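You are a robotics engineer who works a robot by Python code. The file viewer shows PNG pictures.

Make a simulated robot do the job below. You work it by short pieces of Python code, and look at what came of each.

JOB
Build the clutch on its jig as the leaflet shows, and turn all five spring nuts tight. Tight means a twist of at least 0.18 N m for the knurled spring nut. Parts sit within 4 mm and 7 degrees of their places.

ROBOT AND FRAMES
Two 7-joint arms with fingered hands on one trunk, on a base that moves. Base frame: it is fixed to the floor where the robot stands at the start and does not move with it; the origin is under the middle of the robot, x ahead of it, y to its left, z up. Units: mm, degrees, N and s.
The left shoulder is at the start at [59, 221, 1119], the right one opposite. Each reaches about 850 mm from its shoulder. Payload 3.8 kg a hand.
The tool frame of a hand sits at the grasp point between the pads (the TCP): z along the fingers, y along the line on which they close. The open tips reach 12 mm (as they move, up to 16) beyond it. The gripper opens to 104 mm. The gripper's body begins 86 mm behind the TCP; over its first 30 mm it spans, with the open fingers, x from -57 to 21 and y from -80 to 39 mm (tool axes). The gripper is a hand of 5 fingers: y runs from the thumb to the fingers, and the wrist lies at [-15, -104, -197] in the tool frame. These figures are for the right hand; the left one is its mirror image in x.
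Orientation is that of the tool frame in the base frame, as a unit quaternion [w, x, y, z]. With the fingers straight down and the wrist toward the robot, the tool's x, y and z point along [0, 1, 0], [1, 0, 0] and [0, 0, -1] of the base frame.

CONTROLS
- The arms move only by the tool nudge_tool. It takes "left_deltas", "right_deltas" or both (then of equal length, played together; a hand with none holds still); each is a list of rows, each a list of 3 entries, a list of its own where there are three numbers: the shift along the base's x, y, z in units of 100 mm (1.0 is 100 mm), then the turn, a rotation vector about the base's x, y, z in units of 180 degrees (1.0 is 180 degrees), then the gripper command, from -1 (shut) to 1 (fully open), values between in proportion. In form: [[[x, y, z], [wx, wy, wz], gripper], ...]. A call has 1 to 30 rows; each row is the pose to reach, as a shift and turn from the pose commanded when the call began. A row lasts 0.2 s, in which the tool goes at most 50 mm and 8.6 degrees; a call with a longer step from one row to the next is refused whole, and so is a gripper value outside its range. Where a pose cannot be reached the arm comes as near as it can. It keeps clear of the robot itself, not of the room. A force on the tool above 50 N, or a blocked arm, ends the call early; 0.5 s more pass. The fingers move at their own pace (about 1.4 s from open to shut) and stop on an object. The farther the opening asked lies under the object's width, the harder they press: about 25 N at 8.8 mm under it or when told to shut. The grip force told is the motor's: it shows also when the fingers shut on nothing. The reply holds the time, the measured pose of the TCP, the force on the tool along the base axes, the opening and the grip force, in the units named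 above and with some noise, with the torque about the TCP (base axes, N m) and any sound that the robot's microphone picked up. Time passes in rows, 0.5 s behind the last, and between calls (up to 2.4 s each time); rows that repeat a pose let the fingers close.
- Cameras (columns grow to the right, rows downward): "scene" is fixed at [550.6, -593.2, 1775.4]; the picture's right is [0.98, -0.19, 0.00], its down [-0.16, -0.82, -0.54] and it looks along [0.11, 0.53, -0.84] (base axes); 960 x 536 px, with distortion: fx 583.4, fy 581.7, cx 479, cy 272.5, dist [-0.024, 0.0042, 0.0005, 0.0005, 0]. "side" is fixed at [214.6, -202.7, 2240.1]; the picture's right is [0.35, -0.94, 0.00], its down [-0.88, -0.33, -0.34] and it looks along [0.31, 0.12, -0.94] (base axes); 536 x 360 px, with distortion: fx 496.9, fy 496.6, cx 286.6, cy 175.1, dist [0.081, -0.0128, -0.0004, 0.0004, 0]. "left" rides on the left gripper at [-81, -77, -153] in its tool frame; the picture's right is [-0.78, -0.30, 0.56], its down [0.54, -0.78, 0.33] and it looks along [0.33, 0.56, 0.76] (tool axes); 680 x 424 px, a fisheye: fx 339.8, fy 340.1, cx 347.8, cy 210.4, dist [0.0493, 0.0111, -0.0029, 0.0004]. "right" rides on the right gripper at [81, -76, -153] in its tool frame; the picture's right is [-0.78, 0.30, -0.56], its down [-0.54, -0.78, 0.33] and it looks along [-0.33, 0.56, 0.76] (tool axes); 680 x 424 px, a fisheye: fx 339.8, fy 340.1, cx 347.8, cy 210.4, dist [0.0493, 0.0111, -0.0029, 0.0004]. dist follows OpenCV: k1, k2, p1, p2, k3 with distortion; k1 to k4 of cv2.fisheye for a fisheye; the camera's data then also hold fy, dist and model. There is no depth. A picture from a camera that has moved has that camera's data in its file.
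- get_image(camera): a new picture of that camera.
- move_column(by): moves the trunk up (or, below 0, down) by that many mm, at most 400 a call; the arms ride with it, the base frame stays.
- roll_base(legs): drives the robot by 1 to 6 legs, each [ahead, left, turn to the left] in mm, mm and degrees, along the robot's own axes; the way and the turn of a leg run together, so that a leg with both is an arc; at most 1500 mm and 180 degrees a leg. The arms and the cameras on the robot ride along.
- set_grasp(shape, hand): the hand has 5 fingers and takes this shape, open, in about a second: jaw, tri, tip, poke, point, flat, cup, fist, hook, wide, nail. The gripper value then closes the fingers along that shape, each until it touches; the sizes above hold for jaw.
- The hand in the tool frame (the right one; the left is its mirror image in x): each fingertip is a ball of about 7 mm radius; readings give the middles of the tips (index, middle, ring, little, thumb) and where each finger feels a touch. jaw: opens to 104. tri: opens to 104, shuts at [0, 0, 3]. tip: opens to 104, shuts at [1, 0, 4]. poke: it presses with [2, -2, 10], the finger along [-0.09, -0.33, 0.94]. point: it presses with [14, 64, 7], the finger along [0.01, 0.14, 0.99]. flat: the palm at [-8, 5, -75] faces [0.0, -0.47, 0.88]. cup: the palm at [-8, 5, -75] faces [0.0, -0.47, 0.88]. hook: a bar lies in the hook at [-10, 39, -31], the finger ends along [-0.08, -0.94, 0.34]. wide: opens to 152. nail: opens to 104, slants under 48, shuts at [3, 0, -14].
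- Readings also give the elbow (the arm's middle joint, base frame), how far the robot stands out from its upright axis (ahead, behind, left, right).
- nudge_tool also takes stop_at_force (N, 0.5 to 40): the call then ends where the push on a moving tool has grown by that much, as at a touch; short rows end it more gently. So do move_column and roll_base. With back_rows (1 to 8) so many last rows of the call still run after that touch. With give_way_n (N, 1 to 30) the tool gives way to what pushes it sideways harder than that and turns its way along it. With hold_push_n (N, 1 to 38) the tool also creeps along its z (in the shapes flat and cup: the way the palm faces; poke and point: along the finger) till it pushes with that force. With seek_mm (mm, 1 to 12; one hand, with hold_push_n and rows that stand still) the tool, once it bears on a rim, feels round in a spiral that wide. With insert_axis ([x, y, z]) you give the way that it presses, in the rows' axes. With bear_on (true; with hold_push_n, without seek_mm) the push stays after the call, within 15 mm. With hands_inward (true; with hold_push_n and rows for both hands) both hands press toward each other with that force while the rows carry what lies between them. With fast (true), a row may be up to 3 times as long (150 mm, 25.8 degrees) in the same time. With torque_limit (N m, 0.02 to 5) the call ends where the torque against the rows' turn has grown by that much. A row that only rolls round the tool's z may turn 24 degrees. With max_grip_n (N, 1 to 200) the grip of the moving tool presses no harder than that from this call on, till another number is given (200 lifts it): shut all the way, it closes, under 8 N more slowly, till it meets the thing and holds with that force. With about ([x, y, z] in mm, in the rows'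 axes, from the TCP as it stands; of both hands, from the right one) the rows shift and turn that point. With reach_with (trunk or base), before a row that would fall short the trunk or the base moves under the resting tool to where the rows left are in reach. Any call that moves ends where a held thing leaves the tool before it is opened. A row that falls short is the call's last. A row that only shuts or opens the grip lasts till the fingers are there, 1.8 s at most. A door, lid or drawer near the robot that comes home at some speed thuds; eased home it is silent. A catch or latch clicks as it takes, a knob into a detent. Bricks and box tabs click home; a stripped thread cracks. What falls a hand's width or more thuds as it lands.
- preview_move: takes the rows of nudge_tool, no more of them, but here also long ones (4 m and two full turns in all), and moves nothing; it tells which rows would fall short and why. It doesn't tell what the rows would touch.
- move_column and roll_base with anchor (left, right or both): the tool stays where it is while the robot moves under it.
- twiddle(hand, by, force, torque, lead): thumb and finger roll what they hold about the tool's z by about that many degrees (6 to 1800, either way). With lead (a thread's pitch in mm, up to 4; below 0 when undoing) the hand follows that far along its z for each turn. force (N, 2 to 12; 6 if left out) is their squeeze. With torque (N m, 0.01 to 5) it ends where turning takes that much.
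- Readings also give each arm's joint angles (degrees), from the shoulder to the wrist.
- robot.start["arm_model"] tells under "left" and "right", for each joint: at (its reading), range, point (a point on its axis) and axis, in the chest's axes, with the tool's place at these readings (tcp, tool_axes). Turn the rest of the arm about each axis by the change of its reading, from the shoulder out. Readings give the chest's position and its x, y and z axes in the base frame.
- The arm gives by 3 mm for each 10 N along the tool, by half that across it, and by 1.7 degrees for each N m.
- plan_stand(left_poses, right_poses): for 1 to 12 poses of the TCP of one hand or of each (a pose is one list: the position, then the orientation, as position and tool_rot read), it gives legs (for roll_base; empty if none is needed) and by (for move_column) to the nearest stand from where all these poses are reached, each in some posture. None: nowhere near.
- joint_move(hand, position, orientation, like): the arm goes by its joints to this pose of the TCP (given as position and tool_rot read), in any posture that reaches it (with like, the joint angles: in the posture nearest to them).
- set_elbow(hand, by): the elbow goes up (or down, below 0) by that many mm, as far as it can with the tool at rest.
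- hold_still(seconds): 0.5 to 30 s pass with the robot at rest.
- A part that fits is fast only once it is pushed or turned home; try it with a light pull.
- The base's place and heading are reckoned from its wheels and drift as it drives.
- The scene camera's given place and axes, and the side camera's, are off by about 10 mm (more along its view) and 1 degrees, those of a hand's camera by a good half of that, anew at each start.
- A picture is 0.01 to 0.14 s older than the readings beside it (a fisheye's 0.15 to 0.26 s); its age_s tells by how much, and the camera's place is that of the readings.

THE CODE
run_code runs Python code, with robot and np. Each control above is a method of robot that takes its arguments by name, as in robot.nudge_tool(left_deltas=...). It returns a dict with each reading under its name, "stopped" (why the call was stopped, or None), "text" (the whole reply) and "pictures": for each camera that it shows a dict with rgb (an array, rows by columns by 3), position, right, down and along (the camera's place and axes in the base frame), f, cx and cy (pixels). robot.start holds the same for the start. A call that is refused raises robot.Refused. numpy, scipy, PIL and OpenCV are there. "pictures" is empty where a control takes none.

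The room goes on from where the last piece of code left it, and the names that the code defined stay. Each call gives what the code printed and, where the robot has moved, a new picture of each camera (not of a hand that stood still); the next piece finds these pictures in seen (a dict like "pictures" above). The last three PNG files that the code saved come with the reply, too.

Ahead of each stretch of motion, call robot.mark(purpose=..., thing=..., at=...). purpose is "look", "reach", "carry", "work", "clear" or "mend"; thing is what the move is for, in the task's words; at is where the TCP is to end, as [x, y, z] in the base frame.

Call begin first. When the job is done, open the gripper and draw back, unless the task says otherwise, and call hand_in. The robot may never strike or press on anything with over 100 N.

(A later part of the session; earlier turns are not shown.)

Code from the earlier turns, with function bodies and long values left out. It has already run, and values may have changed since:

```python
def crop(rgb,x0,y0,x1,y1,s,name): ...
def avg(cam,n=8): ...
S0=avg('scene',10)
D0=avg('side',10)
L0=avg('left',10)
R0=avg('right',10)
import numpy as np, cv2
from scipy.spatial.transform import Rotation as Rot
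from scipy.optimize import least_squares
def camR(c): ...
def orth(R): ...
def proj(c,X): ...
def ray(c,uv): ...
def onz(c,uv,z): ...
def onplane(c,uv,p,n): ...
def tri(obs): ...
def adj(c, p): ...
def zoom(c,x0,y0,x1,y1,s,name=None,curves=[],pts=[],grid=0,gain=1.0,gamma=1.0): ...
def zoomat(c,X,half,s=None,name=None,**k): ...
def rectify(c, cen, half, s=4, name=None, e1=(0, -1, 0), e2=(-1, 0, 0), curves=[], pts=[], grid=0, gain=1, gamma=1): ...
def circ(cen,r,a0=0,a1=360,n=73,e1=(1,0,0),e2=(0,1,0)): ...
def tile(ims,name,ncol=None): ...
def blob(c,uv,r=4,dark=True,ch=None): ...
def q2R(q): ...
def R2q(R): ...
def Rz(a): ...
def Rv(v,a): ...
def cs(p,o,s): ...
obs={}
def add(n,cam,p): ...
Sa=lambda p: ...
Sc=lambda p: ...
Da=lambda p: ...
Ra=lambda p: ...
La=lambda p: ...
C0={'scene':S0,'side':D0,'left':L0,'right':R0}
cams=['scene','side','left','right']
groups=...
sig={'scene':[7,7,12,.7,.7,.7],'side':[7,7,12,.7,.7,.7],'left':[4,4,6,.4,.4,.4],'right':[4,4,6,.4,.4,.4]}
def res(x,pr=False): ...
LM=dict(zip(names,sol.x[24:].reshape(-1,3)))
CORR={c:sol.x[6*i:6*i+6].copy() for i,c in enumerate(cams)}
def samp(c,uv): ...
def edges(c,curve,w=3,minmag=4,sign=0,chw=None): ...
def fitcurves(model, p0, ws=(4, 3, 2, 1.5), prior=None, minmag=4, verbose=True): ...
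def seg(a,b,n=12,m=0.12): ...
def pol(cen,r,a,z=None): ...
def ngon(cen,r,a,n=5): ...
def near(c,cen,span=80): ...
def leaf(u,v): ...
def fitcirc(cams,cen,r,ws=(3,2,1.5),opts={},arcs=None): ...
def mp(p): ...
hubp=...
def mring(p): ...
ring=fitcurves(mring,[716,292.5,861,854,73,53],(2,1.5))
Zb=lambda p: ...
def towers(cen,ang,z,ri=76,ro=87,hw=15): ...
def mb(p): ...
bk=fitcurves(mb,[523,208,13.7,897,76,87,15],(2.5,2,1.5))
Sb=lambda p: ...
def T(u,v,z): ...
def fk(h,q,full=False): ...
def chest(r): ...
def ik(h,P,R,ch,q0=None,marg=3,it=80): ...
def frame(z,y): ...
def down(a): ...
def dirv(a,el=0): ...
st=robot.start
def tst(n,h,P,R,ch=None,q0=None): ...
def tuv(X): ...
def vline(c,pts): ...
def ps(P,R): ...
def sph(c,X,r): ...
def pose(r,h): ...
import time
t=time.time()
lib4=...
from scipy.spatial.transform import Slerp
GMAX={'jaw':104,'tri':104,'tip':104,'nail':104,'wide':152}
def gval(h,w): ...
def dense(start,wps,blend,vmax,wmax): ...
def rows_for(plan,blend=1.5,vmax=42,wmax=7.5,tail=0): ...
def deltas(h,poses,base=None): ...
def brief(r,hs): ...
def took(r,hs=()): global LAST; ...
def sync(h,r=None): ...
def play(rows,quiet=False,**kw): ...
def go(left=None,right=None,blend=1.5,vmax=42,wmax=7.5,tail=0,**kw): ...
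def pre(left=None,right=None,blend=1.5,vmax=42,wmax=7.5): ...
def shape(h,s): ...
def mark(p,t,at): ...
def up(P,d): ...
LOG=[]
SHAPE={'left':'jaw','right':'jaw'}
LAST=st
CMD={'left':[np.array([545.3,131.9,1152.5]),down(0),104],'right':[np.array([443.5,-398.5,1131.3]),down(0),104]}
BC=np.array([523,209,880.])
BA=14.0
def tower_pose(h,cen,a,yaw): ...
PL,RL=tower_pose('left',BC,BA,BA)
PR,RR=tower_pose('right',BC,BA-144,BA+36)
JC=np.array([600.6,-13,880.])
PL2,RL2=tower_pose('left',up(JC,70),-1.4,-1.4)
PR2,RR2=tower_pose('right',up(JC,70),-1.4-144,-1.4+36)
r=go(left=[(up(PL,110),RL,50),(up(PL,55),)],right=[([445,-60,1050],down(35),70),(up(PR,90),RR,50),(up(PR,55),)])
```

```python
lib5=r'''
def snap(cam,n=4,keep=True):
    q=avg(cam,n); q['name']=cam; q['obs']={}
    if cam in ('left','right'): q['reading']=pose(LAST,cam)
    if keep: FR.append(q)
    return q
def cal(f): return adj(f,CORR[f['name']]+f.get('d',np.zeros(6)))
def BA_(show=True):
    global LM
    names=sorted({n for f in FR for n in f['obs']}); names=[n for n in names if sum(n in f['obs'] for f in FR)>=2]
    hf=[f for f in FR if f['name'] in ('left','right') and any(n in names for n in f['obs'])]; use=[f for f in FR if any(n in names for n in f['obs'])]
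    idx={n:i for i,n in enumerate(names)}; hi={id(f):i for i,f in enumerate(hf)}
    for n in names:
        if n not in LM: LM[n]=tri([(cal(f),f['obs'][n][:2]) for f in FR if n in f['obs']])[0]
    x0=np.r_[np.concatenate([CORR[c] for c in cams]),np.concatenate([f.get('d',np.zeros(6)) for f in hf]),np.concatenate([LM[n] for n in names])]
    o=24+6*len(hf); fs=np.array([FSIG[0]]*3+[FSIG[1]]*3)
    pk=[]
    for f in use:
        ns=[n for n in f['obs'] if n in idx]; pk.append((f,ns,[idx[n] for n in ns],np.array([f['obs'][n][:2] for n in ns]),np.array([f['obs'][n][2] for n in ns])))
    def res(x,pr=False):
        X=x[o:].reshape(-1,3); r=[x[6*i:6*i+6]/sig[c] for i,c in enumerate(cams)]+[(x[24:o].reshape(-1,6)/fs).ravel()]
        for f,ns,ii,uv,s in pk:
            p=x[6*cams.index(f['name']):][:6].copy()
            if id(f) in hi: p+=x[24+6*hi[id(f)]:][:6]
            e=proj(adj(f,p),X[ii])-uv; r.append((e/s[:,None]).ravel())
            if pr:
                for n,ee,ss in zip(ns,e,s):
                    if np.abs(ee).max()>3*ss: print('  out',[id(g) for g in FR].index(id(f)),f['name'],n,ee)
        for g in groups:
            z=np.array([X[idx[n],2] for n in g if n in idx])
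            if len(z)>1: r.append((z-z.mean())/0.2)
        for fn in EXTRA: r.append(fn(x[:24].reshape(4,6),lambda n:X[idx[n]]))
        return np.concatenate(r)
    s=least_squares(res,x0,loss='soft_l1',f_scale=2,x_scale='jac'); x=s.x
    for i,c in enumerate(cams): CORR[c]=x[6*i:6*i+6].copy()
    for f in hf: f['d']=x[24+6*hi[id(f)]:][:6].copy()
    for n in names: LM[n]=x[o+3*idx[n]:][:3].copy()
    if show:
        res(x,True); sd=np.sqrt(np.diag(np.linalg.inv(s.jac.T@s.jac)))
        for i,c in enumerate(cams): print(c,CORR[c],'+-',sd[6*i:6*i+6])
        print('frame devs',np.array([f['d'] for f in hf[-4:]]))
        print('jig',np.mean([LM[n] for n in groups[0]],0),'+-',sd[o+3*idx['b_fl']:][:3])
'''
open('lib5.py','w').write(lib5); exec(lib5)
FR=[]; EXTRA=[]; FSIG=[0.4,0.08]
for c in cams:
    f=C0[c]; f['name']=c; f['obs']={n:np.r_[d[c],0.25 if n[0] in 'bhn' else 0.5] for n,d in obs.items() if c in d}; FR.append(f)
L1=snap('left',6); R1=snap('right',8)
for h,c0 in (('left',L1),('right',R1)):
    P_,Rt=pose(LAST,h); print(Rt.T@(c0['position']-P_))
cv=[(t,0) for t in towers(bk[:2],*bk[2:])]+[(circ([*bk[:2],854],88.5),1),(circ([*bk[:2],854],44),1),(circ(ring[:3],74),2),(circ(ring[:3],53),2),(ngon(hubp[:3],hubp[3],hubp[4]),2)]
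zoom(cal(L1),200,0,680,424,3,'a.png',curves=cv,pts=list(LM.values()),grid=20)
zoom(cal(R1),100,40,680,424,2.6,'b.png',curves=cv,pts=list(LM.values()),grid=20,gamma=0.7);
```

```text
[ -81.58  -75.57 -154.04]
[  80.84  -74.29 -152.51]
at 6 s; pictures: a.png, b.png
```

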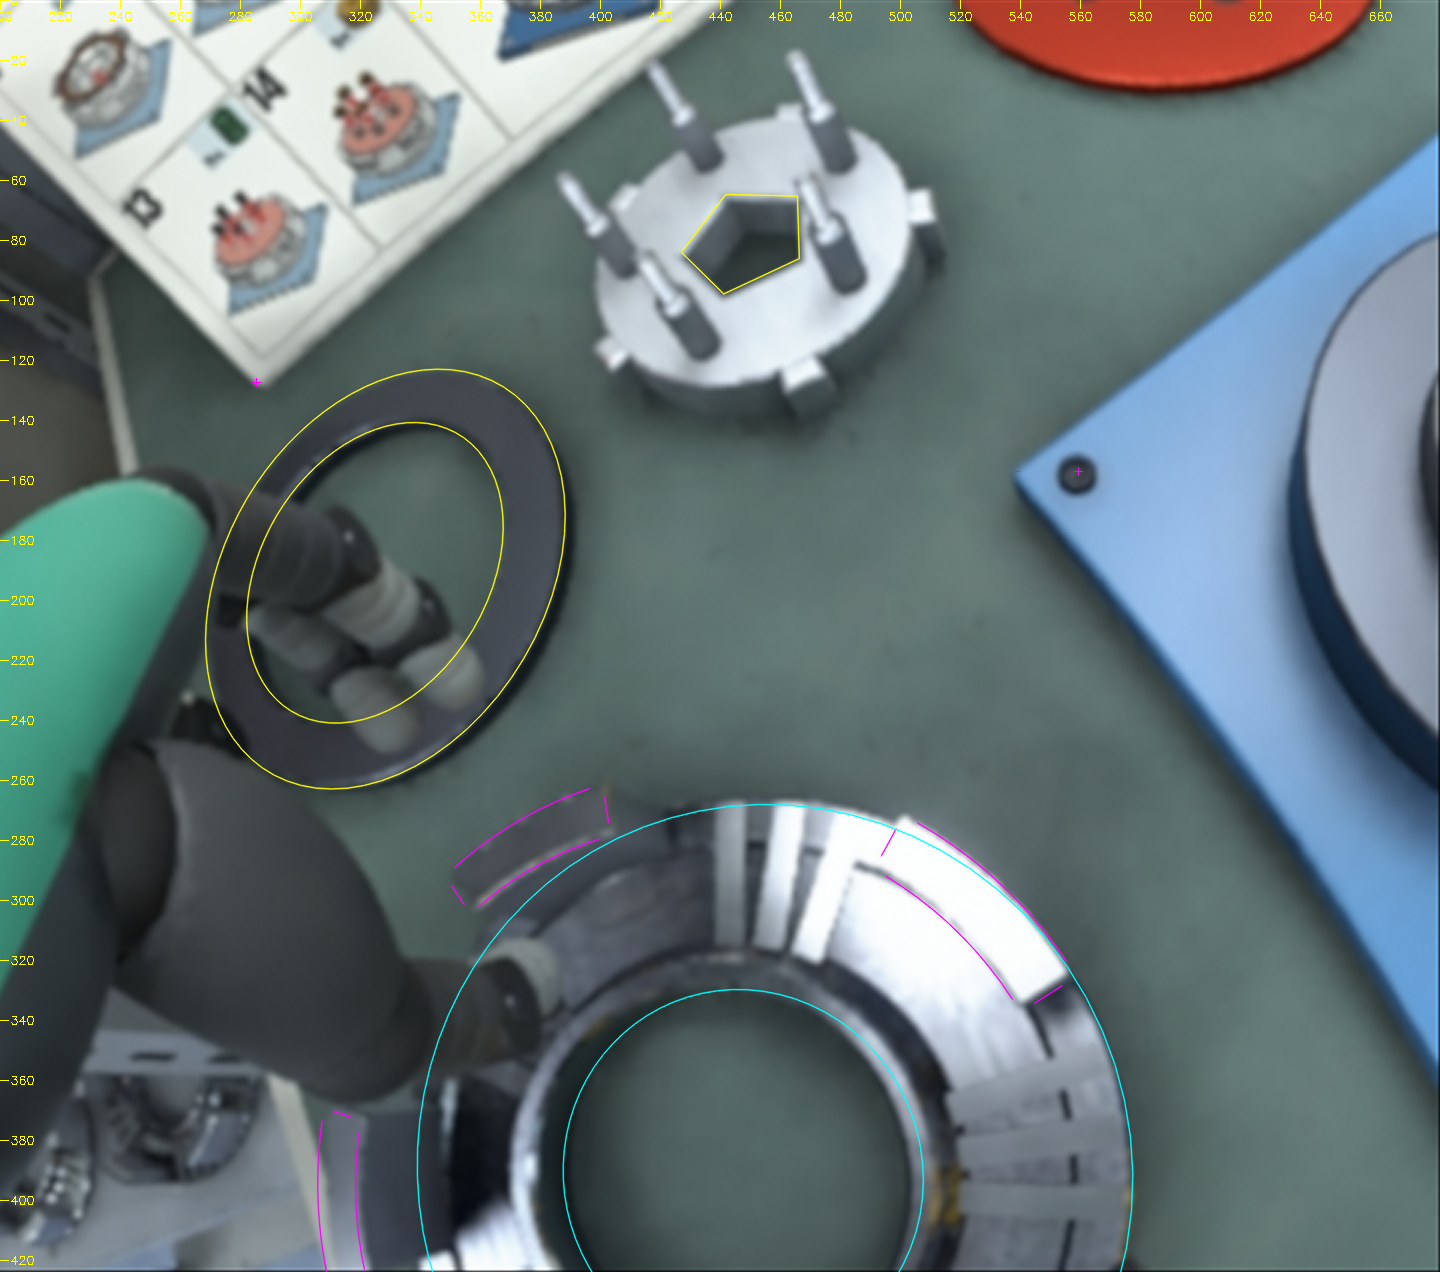

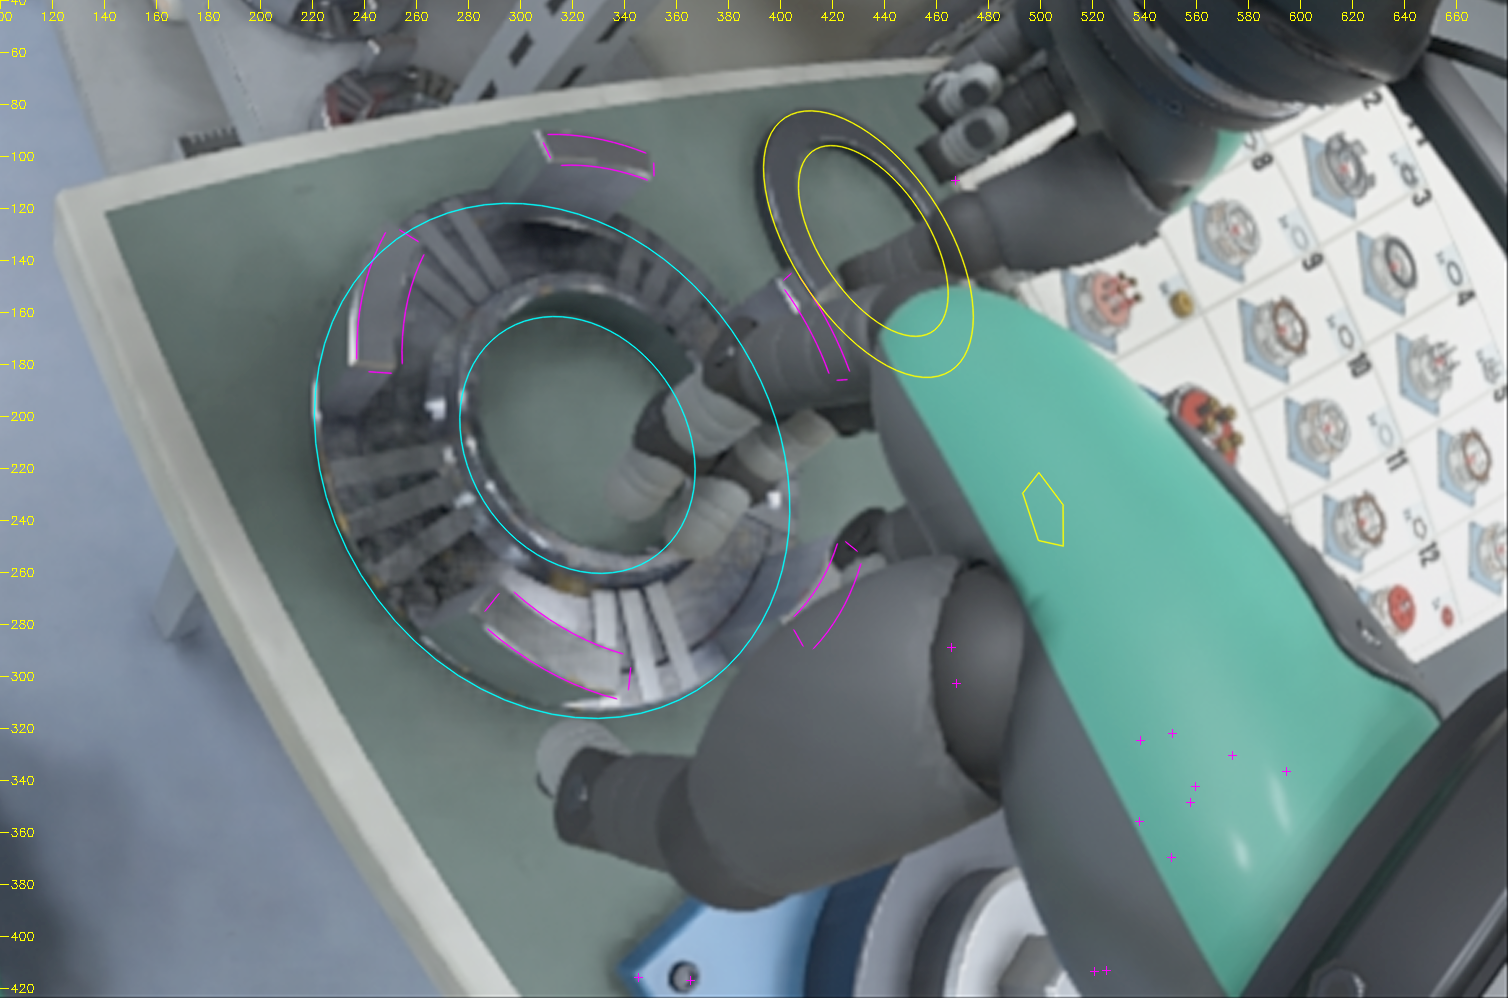

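```python
def cblob(c,uv,r,w,inner=0.5):
    # centroid of a colour blob; w = channel weights (blob is high)
    g=c['rgb'].astype(float)@np.asarray(w,float); u=np.array(uv,float)
    for it in range(6):
        ys,xs=np.mgrid[int(u[1]-r-2):int(u[1]+r+4),int(u[0]-r-2):int(u[0]+r+4)]
        ok=(ys>=0)&(ys<g.shape[0])&(xs>=0)&(xs<g.shape[1]); ys=ys[ok]; xs=xs[ok]
        p=g[ys,xs]; d=np.hypot(xs-u[0],ys-u[1]); m=d<=r+0.5
        bg=np.median(p[(d>r-0.7)&(d<r+1)]); hi=np.percentile(p[m],95)
        W=np.clip(((p-bg)/(hi-bg+1e-6)-0.25)/0.4,0,1)*m
        u=np.array([(W*xs).sum(),(W*ys).sum()])/(W.sum()+1e-9)
    return u
def ob(f,n,uv,s=0.3): f['obs'][n]=np.r_[uv,s]
La1=lambda p:np.array([200,0])+np.array(p)/3; Ra1=lambda p:np.array([100,40])+np.array(p)/2.6
ob(L1,'b_fl',blob(L1,La1((1077,474)),10,ch=2),0.3); ob(L1,'j_fl',La1((1013,476)),0.8); ob(L1,'l_bl',La1((260,384)),0.8)
ob(R1,'b_nl',cblob(R1,Ra1((684,976)),9,[0,0,-1]),0.4)
ob(R1,'ic_nut',cblob(R1,Ra1((1181,304)),8,[0,0,-1])); ob(S0,'ic_nut',cblob(S0,cs((304,708),(520,0),5),5,[0,0,-1])); ob(L0,'ic_nut',cblob(L0,cs((716,706),(170,0),5),6,[0,0,-1])); ob(D0,'ic_nut',cblob(D0,cs((493,583),(170,0),8),4,[1,0,-1]))
ob(L1,'ic_spr',cblob(L1,La1((229,125)),10,[-1,0,0])); ob(S0,'ic_spr',cblob(S0,cs((219,604),(520,0),5),5,[-1,0,0])); ob(D0,'ic_spr',cblob(D0,cs((319,572),(170,0),8),3,[-1,0,0]))
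ob(R1,'ic_red',cblob(R1,Ra1((1447,616)),6,[1,-1,0])); ob(S0,'ic_red',cblob(S0,cs((867,986),(520,0),5),6,[1,-1,0])); ob(D0,'ic_red',cblob(D0,cs((1222,414),(170,0),8),5,[1,-1,0]))
def corner(f,uv,w=4): 
    g=cv2.cvtColor(f['rgb'],cv2.COLOR_RGB2GRAY); return cv2.cornerSubPix(g,np.array([[uv]],np.float32),(w,w),(-1,-1),(3,40,0.01))[0,0]
ob(R1,'mat_nl',corner(R1,Ra1((105,212))),0.4); ob(S0,'mat_nl',corner(S0,(331,184),3),0.4); ob(D0,'mat_nl',corner(D0,(143,231),2),0.4)
# hub: shoulder of the studs and pentagon corners
hv=ngon(hubp[:3],hubp[3],hubp[4])[:5]
for f in (S0,D0,L0,L1):
    c=cal(f); p=fitcurves(lambda p:[(c,seg(*ngon([p[0],p[1],hubp[2]],p[2],p[3])[k:k+2],8,0.2)) for k in range(5)],[*hubp[:2],*hubp[3:]],(2,1.5))
    ob(f,'hubc',proj(c,[p[0],p[1],hubp[2]])[0],0.25)
# basket centre at tower-top height
for f,ks in ((S0,range(5)),(L0,(0,2,3,4)),(L1,(0,1,4)),(R1,(1,2,3))):
    c=cal(f); p=fitcurves(lambda p:[(c,t) for k in ks for t in towers(p[:2],p[2],895.5,77,88.5,14.4)[4*k:4*k+4]],[523,209.5,14],(3,2,1.5))
    ob(f,'bkc',proj(c,[p[0],p[1],895.5])[0],0.5)
BA_()
print(LM['bkc'],LM['hubc'],LM['mat_nl'])
```

```text
fit [762.26 143.56  20.41  -0.02] n 40 med 0.11 inl 1.0
fit [762.11 143.42  20.22  -1.7 ] n 40 med 0.09 inl 0.97
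fit [762.3  143.75  19.92   1.19] n 39 med 0.21 inl 0.92
fit [759.97 143.81  20.14   1.73] n 40 med 0.21 inl 0.88
fit [522.3  210.22  13.8 ] n 131 med 0.25 inl 0.82
fit [523.16 209.99  14.16] n 109 med 0.32 inl 0.67
fit [522.33 208.61  13.49] n 59 med 0.45 inl 0.56
fit [521.16 211.34  14.15] n 69 med 0.35 inl 0.7
scene [-0.61  3.39 -2.03  0.56 -0.79  0.25] +- [3.37 3.52 3.75 0.14 0.15 0.16]
side [ 0.28  1.77 -5.81  0.28  0.16 -0.27] +- [4.51 4.74 3.95 0.19 0.18 0.17]
left [-0.85  0.95 -4.18 -0.25  0.09  0.29] +- [2.43 2.23 3.44 0.17 0.15 0.17]
right [ 1.49 -2.04 12.91 -0.43 -0.09  0.02] +- [2.27 1.94 3.43 0.16 0.14 0.15]
frame devs [[ 0.13  0.12  0.02 -0.04  0.01 -0.01]
 [ 0.03 -0.02  0.03 -0.02  0.02  0.03]
 [-0.13 -0.11 -0.04  0.03 -0.    0.02]
 [-0.01 -0.    0.    0.01 -0.02 -0.03]]
jig [602.69 -12.77 860.1 ] +- [2.49 2.33 4.08]
[523.92 211.22 891.88] [765.32 144.93 865.  ] [384.03 291.81 851.2 ]
at 6 s; pictures: none, as the robot has not moved
```

```python
def tipsW(h,tips,P_,Rt):
    t=np.array(tips,float).copy()
    if h=='left': t[:,0]*=-1
    return t@Rt.T+P_
CAMOFF={'left':np.array([-81.3,-76.3,-153.5]),'right':np.array([81.2,-75.0,-153.0])}
CAMR={'left':orth(np.array([[-0.78,-0.30,0.56],[0.54,-0.78,0.33],[0.33,0.56,0.76]]).T),'right':orth(np.array([[-0.78,0.30,-0.56],[-0.54,-0.78,0.33],[-0.33,0.56,0.76]]).T)}
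tt=[[9,31.8,3.8],[-9,31.8,4],[0,-32,3.4]]
WL=tipsW('left',tt,*L1['reading']); WR=tipsW('right',tt,*R1['reading'])
ims=[]
for f,W in ((L1,WL),(R1,WR)):
    c=cal(f)
    for k in (0,2): ims.append(zoomat(c,W[k],40,6,curves=[(sph(c,w,7),0) for w in W],gamma=0.6,grid=10))
S1=snap('scene',6); c=cal(S1)
ims+= [zoomat(c,W[:].mean(0),30,8,curves=[(sph(c,w,7),0) for w in W],gamma=0.6,grid=10) for W in (WL,WR)]
tile(ims,'a.png',3)
```

```text
at 6 s; pictures: a.png
```

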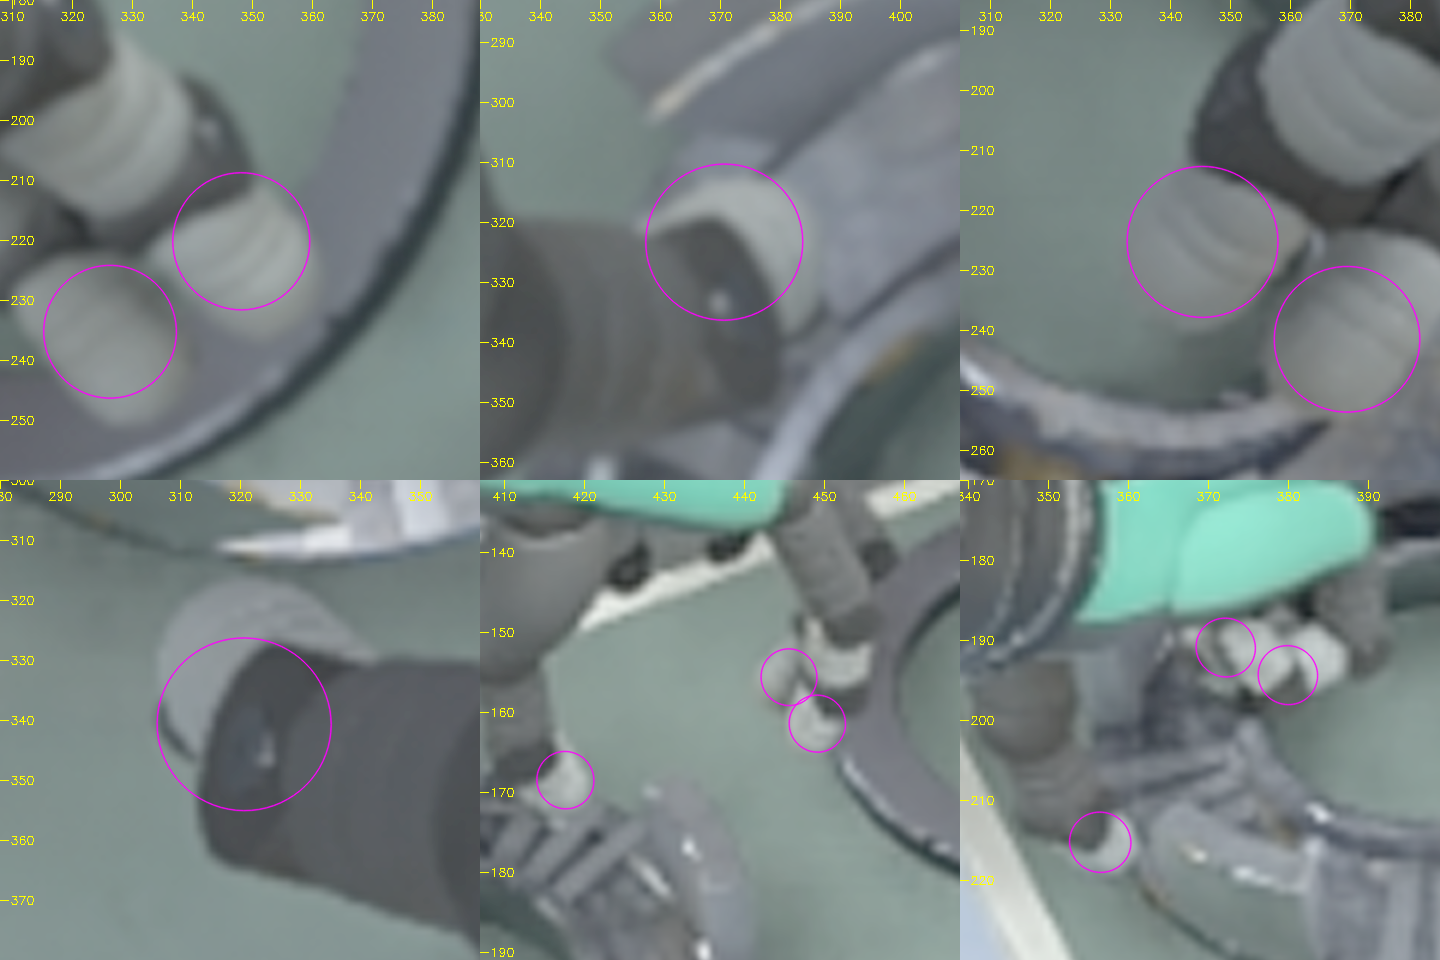

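```python
def tower_pose(cen,a,yaw): return pol(cen,82.7,a),down(yaw)
BC=np.array([523.9,211.2,881.]); BA=13.9
PL,RL=tower_pose(BC,BA,BA); PR,RR=tower_pose(BC,BA-144,BA+36)
mark('reach','clutch basket',PL)
r=go(left=[(up(PL,25),RL,36),(PL,None,32,16)],right=[(up(PR,25),RR,36),(PR,None,32,16)],tail=1)
r=go(left=[(None,None,0)],right=[(None,None,0)],blend=0.1,tail=2)
print(r['left_fingertips'],r['right_fingertips'])
```

```text
t=7.0 stop=None
 left: P=[603.4 231.3 879. ] dP=[-0.78  0.23 -2.  ] dR=[0.   0.   0.07] F=[-0.3, -0.3, -0.4] M=[0.01, 0.02, -0.01] w=30.7 gf=0.0 q=[69, 49, -58, 101, 41, -81, 58] el=[246, 424, 1024]
 right: P=[470.9 146.9 881.5] dP=[ 0.27 -1.04  0.5 ] dR=[ 0.15  0.07 -0.03] F=[-0.4, 0.1, -0.6] M=[-0.03, 0.01, -0.02] w=28.8 gf=0.2 q=[72, 10, -69, 98, 47, -75, 28] el=[324, -245, 990]
  left joints allow a turn about the tool's z of: [130.0, -120.0]
  right joints allow a turn about the tool's z of: [100.0, -100.0]
t=9.4 stop=None
 left: P=[604.  232.1 879.5] dP=[-0.18  1.03 -1.5 ] dR=[0.   0.   0.07] F=[-0.6, 0.1, 1.9] M=[0.03, -0.02, 0.0] w=11.4 gf=24.8 q=[69, 50, -58, 101, 41, -81, 58] el=[246, 426, 1029]
 right: P=[471.2 147.7 880.8] dP=[ 0.57 -0.24 -0.2 ] dR=[ 0.15  0.07 -0.03] F=[1.5, 0.7, 0.6] M=[0.07, -0.03, -0.06] w=11.2 gf=25.1 q=[72, 10, -69, 98, 47, -75, 28] el=[324, -245, 990]
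  left_mean force: [-0.25, -0.26, 0.63]
  left_touch: [[-7.8, 8.1, 3.7], [8.7, 7.8, 3.1], None, None, [-0.9, -4.1, 1.4]]
  right_mean force: [0.91, 0.65, 0.15]
  right_touch: [[10.8, 8.7, 4.1], [-7.7, 9.3, 3.1], None, None, [2.1, -3.9, 1.4]]
  left joints allow a turn about the tool's z of: [130.0, -120.0]
  right joints allow a turn about the tool's z of: [100.0, -100.0]
[[-7.6, 13.3, 4.4], [8.9, 12.1, 3.3], [24.6, -5.3, -64.7], [37.2, -5.6, -71.3], [-0.1, -8.6, 1.4]] [[10.8, 13.1, 4.1], [-7.3, 13.4, 2.9], [-25.3, -6.4, -63.7], [-36.8, -6.0, -69.4], [1.0, -7.8, 0.5]]
at 9 s; pictures: scene, right, left, side
```

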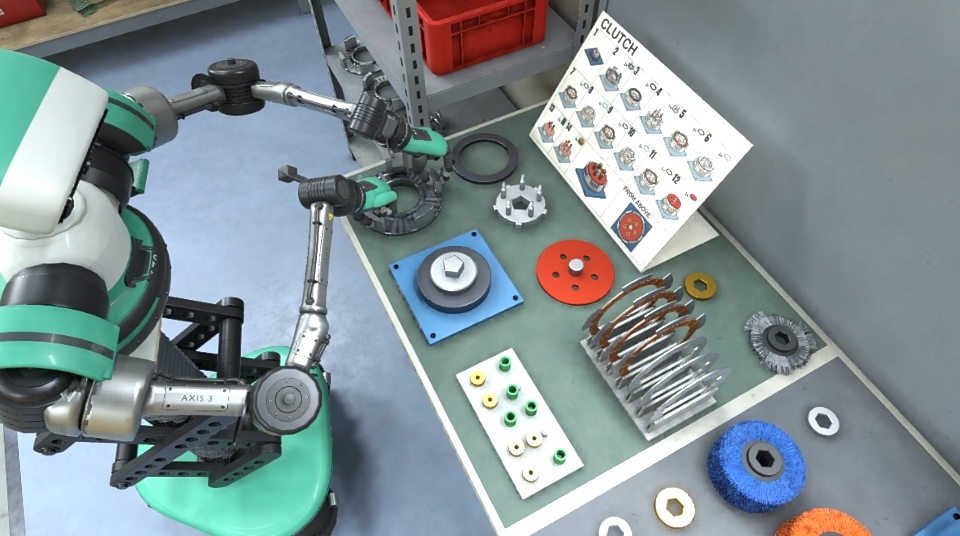

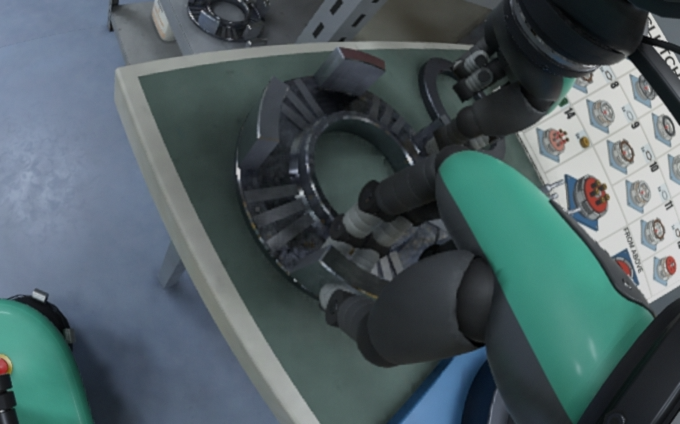

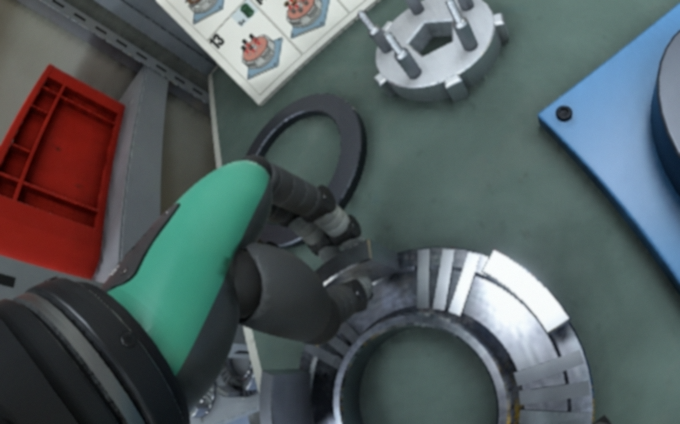

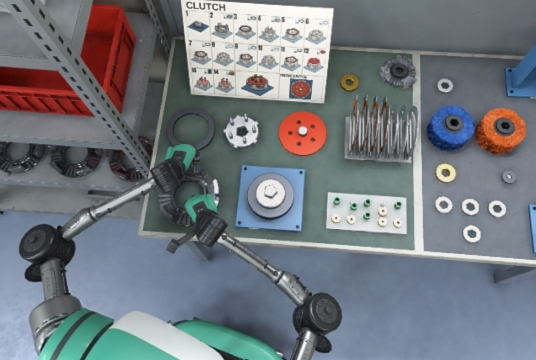

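```python
L2=snap('left',4); R2=snap('right',6)
def go2(cen0,wps,blend=1.5,vmax=30,wmax=4,tail=0,**kw):
    # rigid two-hand carry; wps: (centre, rotation matrix relative to now[, , vmax])
    A,Tt=dense([np.asarray(cen0,float),np.eye(3),0],wps,blend,vmax,wmax); N=int(np.ceil(Tt-1e-6))
    s=np.linspace(0,len(A)-1,N+1)[1:]; B=np.stack([np.interp(s,np.arange(len(A)),A[:,j]) for j in range(8)],1); rows={}
    for h in ('left','right'):
        P0,R0,g=CMD[h]; rows[h]=[]
        for b in B:
            Q=Rot.from_quat(b[3:7]).as_matrix(); rows[h].append((b[:3]+Q@(P0-cen0),Q@R0,g))
        rows[h]+=[rows[h][-1]]*tail
    return play(rows,**kw)
JC=np.mean([LM[n] for n in groups[0]],0); JA=-1.5
B0=np.array([523.9,211.2,850.]); B1=np.array([JC[0],JC[1],928.])
mark('carry','clutch basket',pol([JC[0],JC[1],910],82.7,JA))
r=go2(B0,[(up(B0,15),None,None,10),(up(B0,90),None,None,25),(up(B1,12),Rz(JA-BA)),(B1,None,None,10)],tail=2)
print(r['left_fingertips'],r['right_fingertips'])
```

```text
t=13.3 stop=None
 left: P=[685.8 -16.  957.4] dP=[ 0.44 -1.06 -1.6 ] dR=[0.41 0.24 0.37] F=[0.3, 0.6, -6.2] M=[0.13, -0.1, -0.02] w=10.0 gf=24.7 q=[90, 6, -65, 60, 42, -80, 46] el=[349, 226, 1083]
 right: P=[535.7 -57.9 956.3] dP=[ 1.16  1.71 -2.7 ] dR=[0.42 0.3  0.22] F=[-1.0, 0.1, -3.9] M=[0.14, -0.03, -0.05] w=9.4 gf=25.4 q=[72, 37, -52, 109, 59, -82, 24] el=[288, -378, 1020]
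  left_mean force: [0.06, 1.04, -6.28]
  left_touch: [[-8.8, 8.1, 3.6], [7.9, 8.0, 2.7], None, None, [-1.6, -5.3, 1.5]]
  right_mean force: [-0.59, -0.16, -4.51]
  right_touch: [[8.6, 8.6, 3.2], [-6.8, 6.8, 3.9], None, None, [0.7, -4.3, 2.5]]
  left joints allow a turn about the tool's z of: [70.0, -40.0]
  right joints allow a turn about the tool's z of: [100.0, -120.0]
[[-7.5, 12.0, 4.0], [8.9, 12.1, 3.3], [25.2, -4.5, -65.3], [37.2, -5.6, -71.3], [-1.2, -9.1, 2.6]] [[9.4, 12.0, 3.6], [-7.8, 12.3, 4.0], [-24.5, -5.2, -64.9], [-36.9, -4.9, -71.0], [1.4, -9.8, 2.1]]
at 13 s; pictures: scene, right, left, side
```

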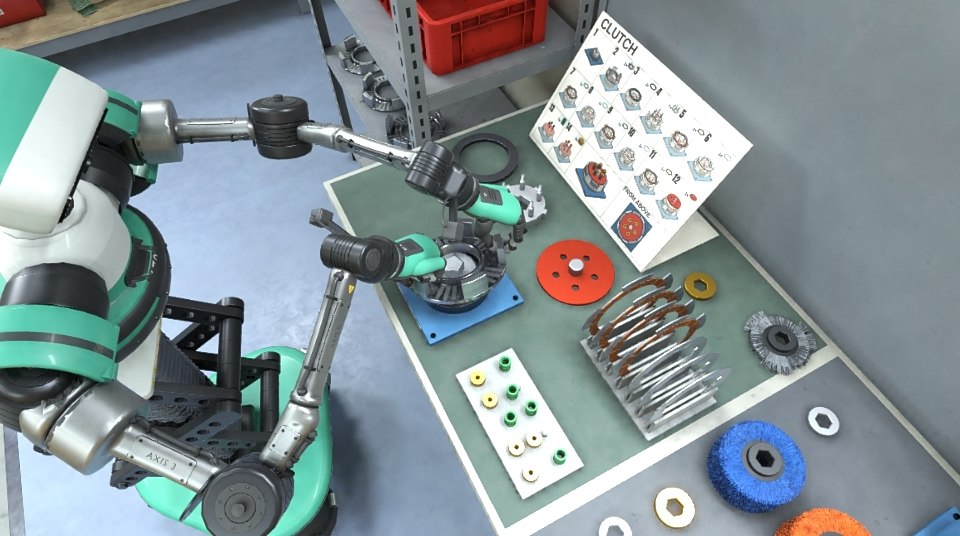

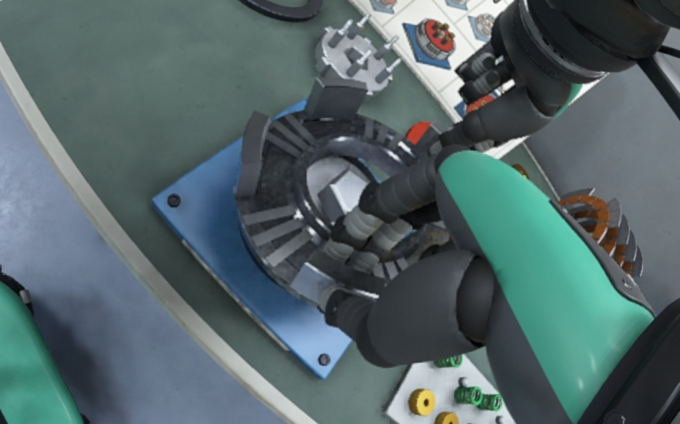

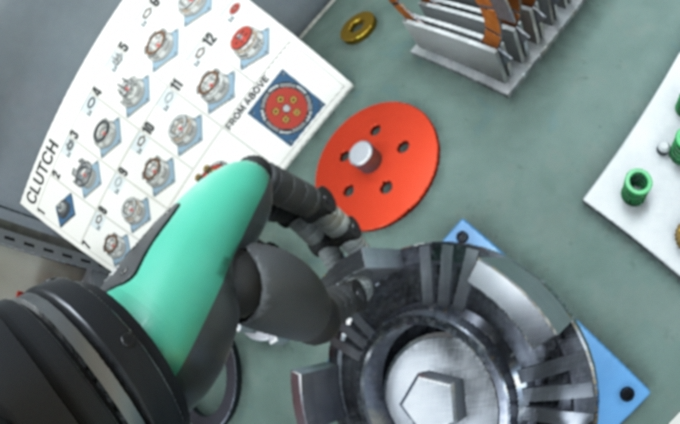

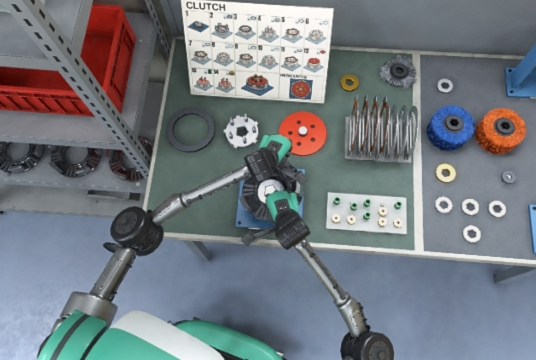

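```python
LMR={'b':(4.6,[0,0,-1]),'h':(6.2,[-1,1,0]),'n':(3.0,[-1,0,0]),'ic_red':(7,[1,-1,0]),'ic_nut':(7,[0,0,-1]),'ic_spr':(7,[-1,0,0]),'gw':(24,[1,0,-1])}
def auto(f,names,s=0.3):
    c=cal(f)
    for n in names:
        u0=proj(c,LM[n])[0]; d=np.linalg.norm(LM[n]-c['position'])
        if n[:2] in ('j_','t_','l_','ma'): u=corner(f,u0,4); ss=0.7
        else:
            rad,w=LMR[n] if n in LMR else LMR[n[0]]; u=cblob(f,u0,rad*c['f']/d*1.1+2,w); ss=s if n!='gw' else 0.6
        print(n,np.round(u-u0,1),end='; '); ob(f,n,u,ss)
    print()
L3=snap('left',6); R3=snap('right',6); S3=snap('scene',6,False)
auto(L2,['b_fl','j_fl','l_bl','ic_spr']); auto(R2,['mat_nl','ic_nut','ic_red'])
auto(L3,['b_fr','b_nr','j_nr','j_fr','t_fl','h1','h3','h4','h5','gw','l_br','ic_red','l_tl']); auto(R3,['b_nl','b_nr','j_nl','j_nr','t_nl','n1'])
BA_()
def bkmodel(p,ks,c):
    Q=Rot.from_rotvec(np.radians([p[4],p[5],0])).as_matrix()
    Tw=towers([0,0],p[3],42,77,88.5,14.4)
    return [t@Q.T+p[:3] for k in ks for t in Tw[4*k:4*k+4]]
JC=np.mean([LM[n] for n in groups[0]],0)
p=np.array([JC[0],JC[1],926,-1.5,0,0])
tile([zoomat(cal(f),up(p[:3],20),hw,360/hw,curves=[(t,0) for t in bkmodel(p,range(5),None)]+[(circ(p[:3],88.5),1),(circ(p[:3],44),1)],gamma=0.7) for f,hw in ((L3,170),(R3,140),(S3,60))],'a.png',2)
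```

```text
b_fl [-1.7  2.3]; j_fl [-0.6  2.8]; l_bl [-1.1  1.9]; ic_spr [0.3 2.1]; 
mat_nl [0.7 0.9]; ic_nut [ 0.9 -0.2]; numpy/_core/fromnumeric.py:3860: RuntimeWarning: Mean of empty slice.
  return _methods._mean(a, axis=axis, dtype=dtype,
numpy/_core/_methods.py:144: RuntimeWarning: invalid value encountered in scalar divide
  ret = ret.dtype.type(ret / rcount)
Traceback (most recent call last):
  File "code23", line 13, in <module>
    auto(L2,['b_fl','j_fl','l_bl','ic_spr']); auto(R2,['mat_nl','ic_nut','ic_red'])
                                              ~~~~^^^^^^^^^^^^^^^^^^^^^^^^^^^^^^^^^
  File "code23", line 9, in auto
    rad,w=LMR[n] if n in LMR else LMR[n[0]]; u=cblob(f,u0,rad*c['f']/d*1.1+2,w); ss=s if n!='gw' else 0.6
                                               ~~~~~^^^^^^^^^^^^^^^^^^^^^^^^^^^
  File "code19", line 9, in cblob
    bg=np.median(p[(d>r-0.7)&(d<r+1)]); hi=np.percentile(p[m],95)
                                           ~~~~~~~~~~~~~^^^^^^^^^
IndexError: index -1 is out of bounds for axis 0 with size 0
at 13 s; pictures: none, as the robot has not moved
```

```python
auto(L3,['b_fr','b_nr','j_nr','j_fr','t_fl','h1','h3','h4','h5','gw','l_br','ic_red','l_tl']); auto(R3,['b_nl','b_nr','j_nl','j_nr','t_nl','n1'])
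BA_()
def bkmodel(p,ks,c):
    Q=Rot.from_rotvec(np.radians([p[4],p[5],0])).as_matrix()
    Tw=towers([0,0],p[3],42,77,88.5,14.4)
    return [t@Q.T+p[:3] for k in ks for t in Tw[4*k:4*k+4]]
JC=np.mean([LM[n] for n in groups[0]],0)
p=np.array([JC[0],JC[1],926,-1.5,0,0])
tile([zoomat(cal(f),up(p[:3],20),hw,360/hw,curves=[(t,0) for t in bkmodel(p,range(5),None)]+[(circ(p[:3],88.5),1),(circ(p[:3],44),1)],gamma=0.7) for f,hw in ((L3,170),(R3,140),(S3,60))],'a.png',2)
```

```text
b_fr [-1.3  6.8]; b_nr [-0.8 -1.3]; j_nr [-1.8 -1.2]; j_fr [-0.7  1.5]; t_fl [-0.4  0.7]; h1 [0.9 0.7]; h3 [0.8 1. ]; h4 [0.6 0.8]; h5 [0.5 0.5]; gw [1.2 2. ]; l_br [0.5 1.6]; ic_red [0.5 2. ]; l_tl [1.5 0.6]; 
b_nl [-0.8  4.8]; b_nr [-0.3  4.8]; j_nl [-0.  0.]; j_nr [-0.1  3.1]; t_nl [-0.  0.]; n1 [0.1 4.1]; 
  out 9 left b_fr [ 0.78 -5.46]
  out 10 right j_nl [-0.36  2.82]
  out 10 right t_nl [-0.17  3.05]
scene [ 1.76  5.77 -1.52  0.66 -0.77  0.24] +- [2.92 3.41 3.62 0.13 0.15 0.14]
side [ 3.6   0.65 -6.65  0.31  0.04 -0.27] +- [4.45 4.67 3.79 0.18 0.18 0.15]
left [-1.02 -1.13 -2.16 -0.38  0.    0.39] +- [2.43 2.04 3.26 0.15 0.12 0.14]
right [ 1.56 -3.17 16.37 -0.35 -0.18  0.05] +- [2.24 1.89 3.19 0.14 0.12 0.13]
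frame devs [[ 0.13 -0.14 -0.22  0.06  0.02  0.01]
 [-0.18  0.11  0.   -0.04 -0.07  0.03]
 [-0.05 -0.07 -0.48  0.04 -0.02  0.01]
 [ 0.24 -1.14  0.28  0.25  0.04  0.01]]
jig [605.38 -11.78 856.7 ] +- [2.02 2.22 3.8 ]
at 13 s; pictures: a.png
```

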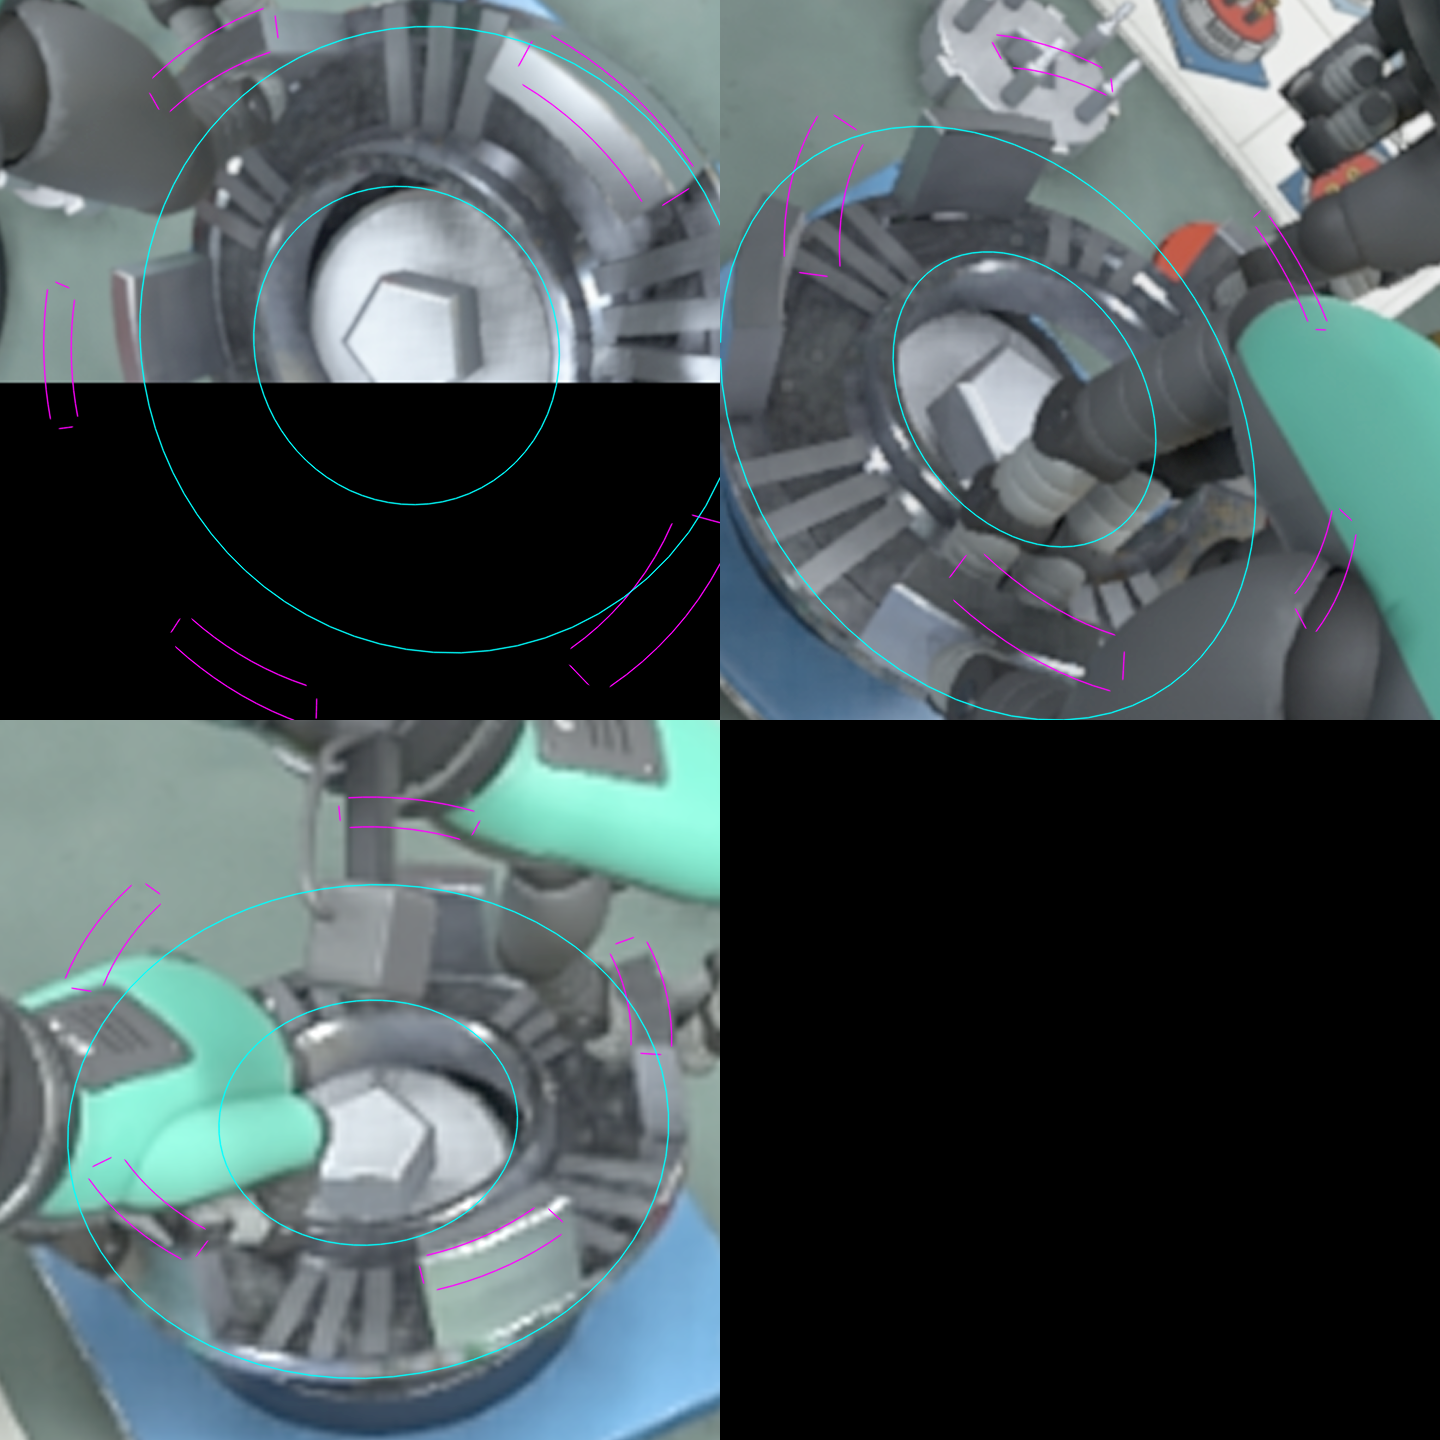

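```python
for f,n in ((L3,'b_fr'),(R3,'j_nl'),(R3,'t_nl')): f['obs'].pop(n)
def tl(c,X,hw,p,k):  # tile pixel -> image pixel
    u=proj(c,X)[0]; o=np.array([int(u[0]-hw),int(u[1]-hw)]); return o+(np.array(p)-np.array([720*(k%2),720*(k//2)]))/(360/hw)
X=up(p[:3],20); cL,cR,cS=cal(L3),cal(R3),cal(S3)
# (cam, pixel, tower, radius, side)
co=[(cL,tl(cL,X,170,(503,37),0),4,88.5,1),(cL,tl(cL,X,170,(487,78),0),4,77,1),(cL,tl(cL,X,170,(688,190),0),4,88.5,-1),(cL,tl(cL,X,170,(113,270),0),1,88.5,-1),(cL,tl(cL,X,170,(130,275),0),1,77,-1),(cL,tl(cL,X,170,(263,8),0),0,88.5,-1),
(cR,tl(cR,X,140,(925,113),1),1,88.5,1),(cR,tl(cR,X,140,(938,131),1),1,77,1),(cR,tl(cR,X,140,(1050,135),1),1,77,-1),(cR,tl(cR,X,140,(765,197),1),2,88.5,-1),(cR,tl(cR,X,140,(733,327),1),2,88.5,1),(cR,tl(cR,X,140,(895,585),1),3,88.5,-1),
(cS,tl(cS,X,60,(422,1257),2),4,88.5,-1),(cS,tl(cS,X,60,(570,1202),2),4,88.5,1),(cS,tl(cS,X,60,(635,1047),2),0,77,-1),(cS,tl(cS,X,60,(675,1045),2),0,88.5,-1)]
def rr(p):
    Q=Rot.from_rotvec(np.radians([p[4],p[5],0])).as_matrix()
    return np.concatenate([proj(c,Q@pol([0,0,42],r_,p[3]+72*k+14.4*s)+p[:3])[0]-u for c,u,k,r_,s in co])
s=least_squares(rr,p,loss='soft_l1'); print(s.x,s.fun)
BA_(False); cL,cR,cS=cal(L3),cal(R3),cal(S3)
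pb=fitcurves(lambda p:[(c,t) for c,ks in ((cL,(1,4)),(cR,(1,2)),(cS,(0,4))) for t in bkmodel(p,ks,None)],s.x,(3,2,1.5))
Q=Rot.from_rotvec(np.radians([pb[4],pb[5],0])).as_matrix(); bc=lambda z,r_: circ([0,0,z],r_)@Q.T+pb[:3]
JC=np.mean([LM[n] for n in groups[0]],0); print(JC)
CS=[cal(f) for f in (S0,D0,L0,R0)]
pent=fitcurves(lambda p:[(c,seg(*ngon(p[:3],p[3],p[4])[k:k+2],8,0.2)) for c in CS for k in range(5)],[JC[0],JC[1],JC[2]+59,18.5,-1.3],(2,1.5))
tile([zoomat(cal(f),X,hw,360/hw,curves=[(t,0) for t in bkmodel(pb,range(5),None)]+[(bc(0,88.5),1),(bc(0,44),1),(bc(16,44),4),(ngon(pent[:3],pent[3],pent[4]),2),(circ(up(JC,37),42),2)],gamma=0.7) for f,hw in ((L3,170),(R3,140),(S3,60))],'a.png',2)
```

```text
[611.32 -17.14 909.54  -1.45 -12.98  -5.06] [ 0.75 -0.29 -2.58  4.11 -9.6   0.27 -1.05  0.06  1.5   2.46  0.23  3.2   0.13 -1.34  2.3   1.51  2.48  3.6   1.76 -0.16  2.42  2.31 -0.09 -0.22  0.72  1.6
 -0.09 -0.16 -0.5   0.41 -0.52  0.5 ]
fit [609.08 -19.26 912.59  -0.53 -13.43  -4.91] n 126 med 0.47 inl 0.57
[605.63 -12.17 856.56]
fit [605.39 -11.97 915.35  17.99  -1.95] n 145 med 0.22 inl 0.89
at 13 s; pictures: a.png
```

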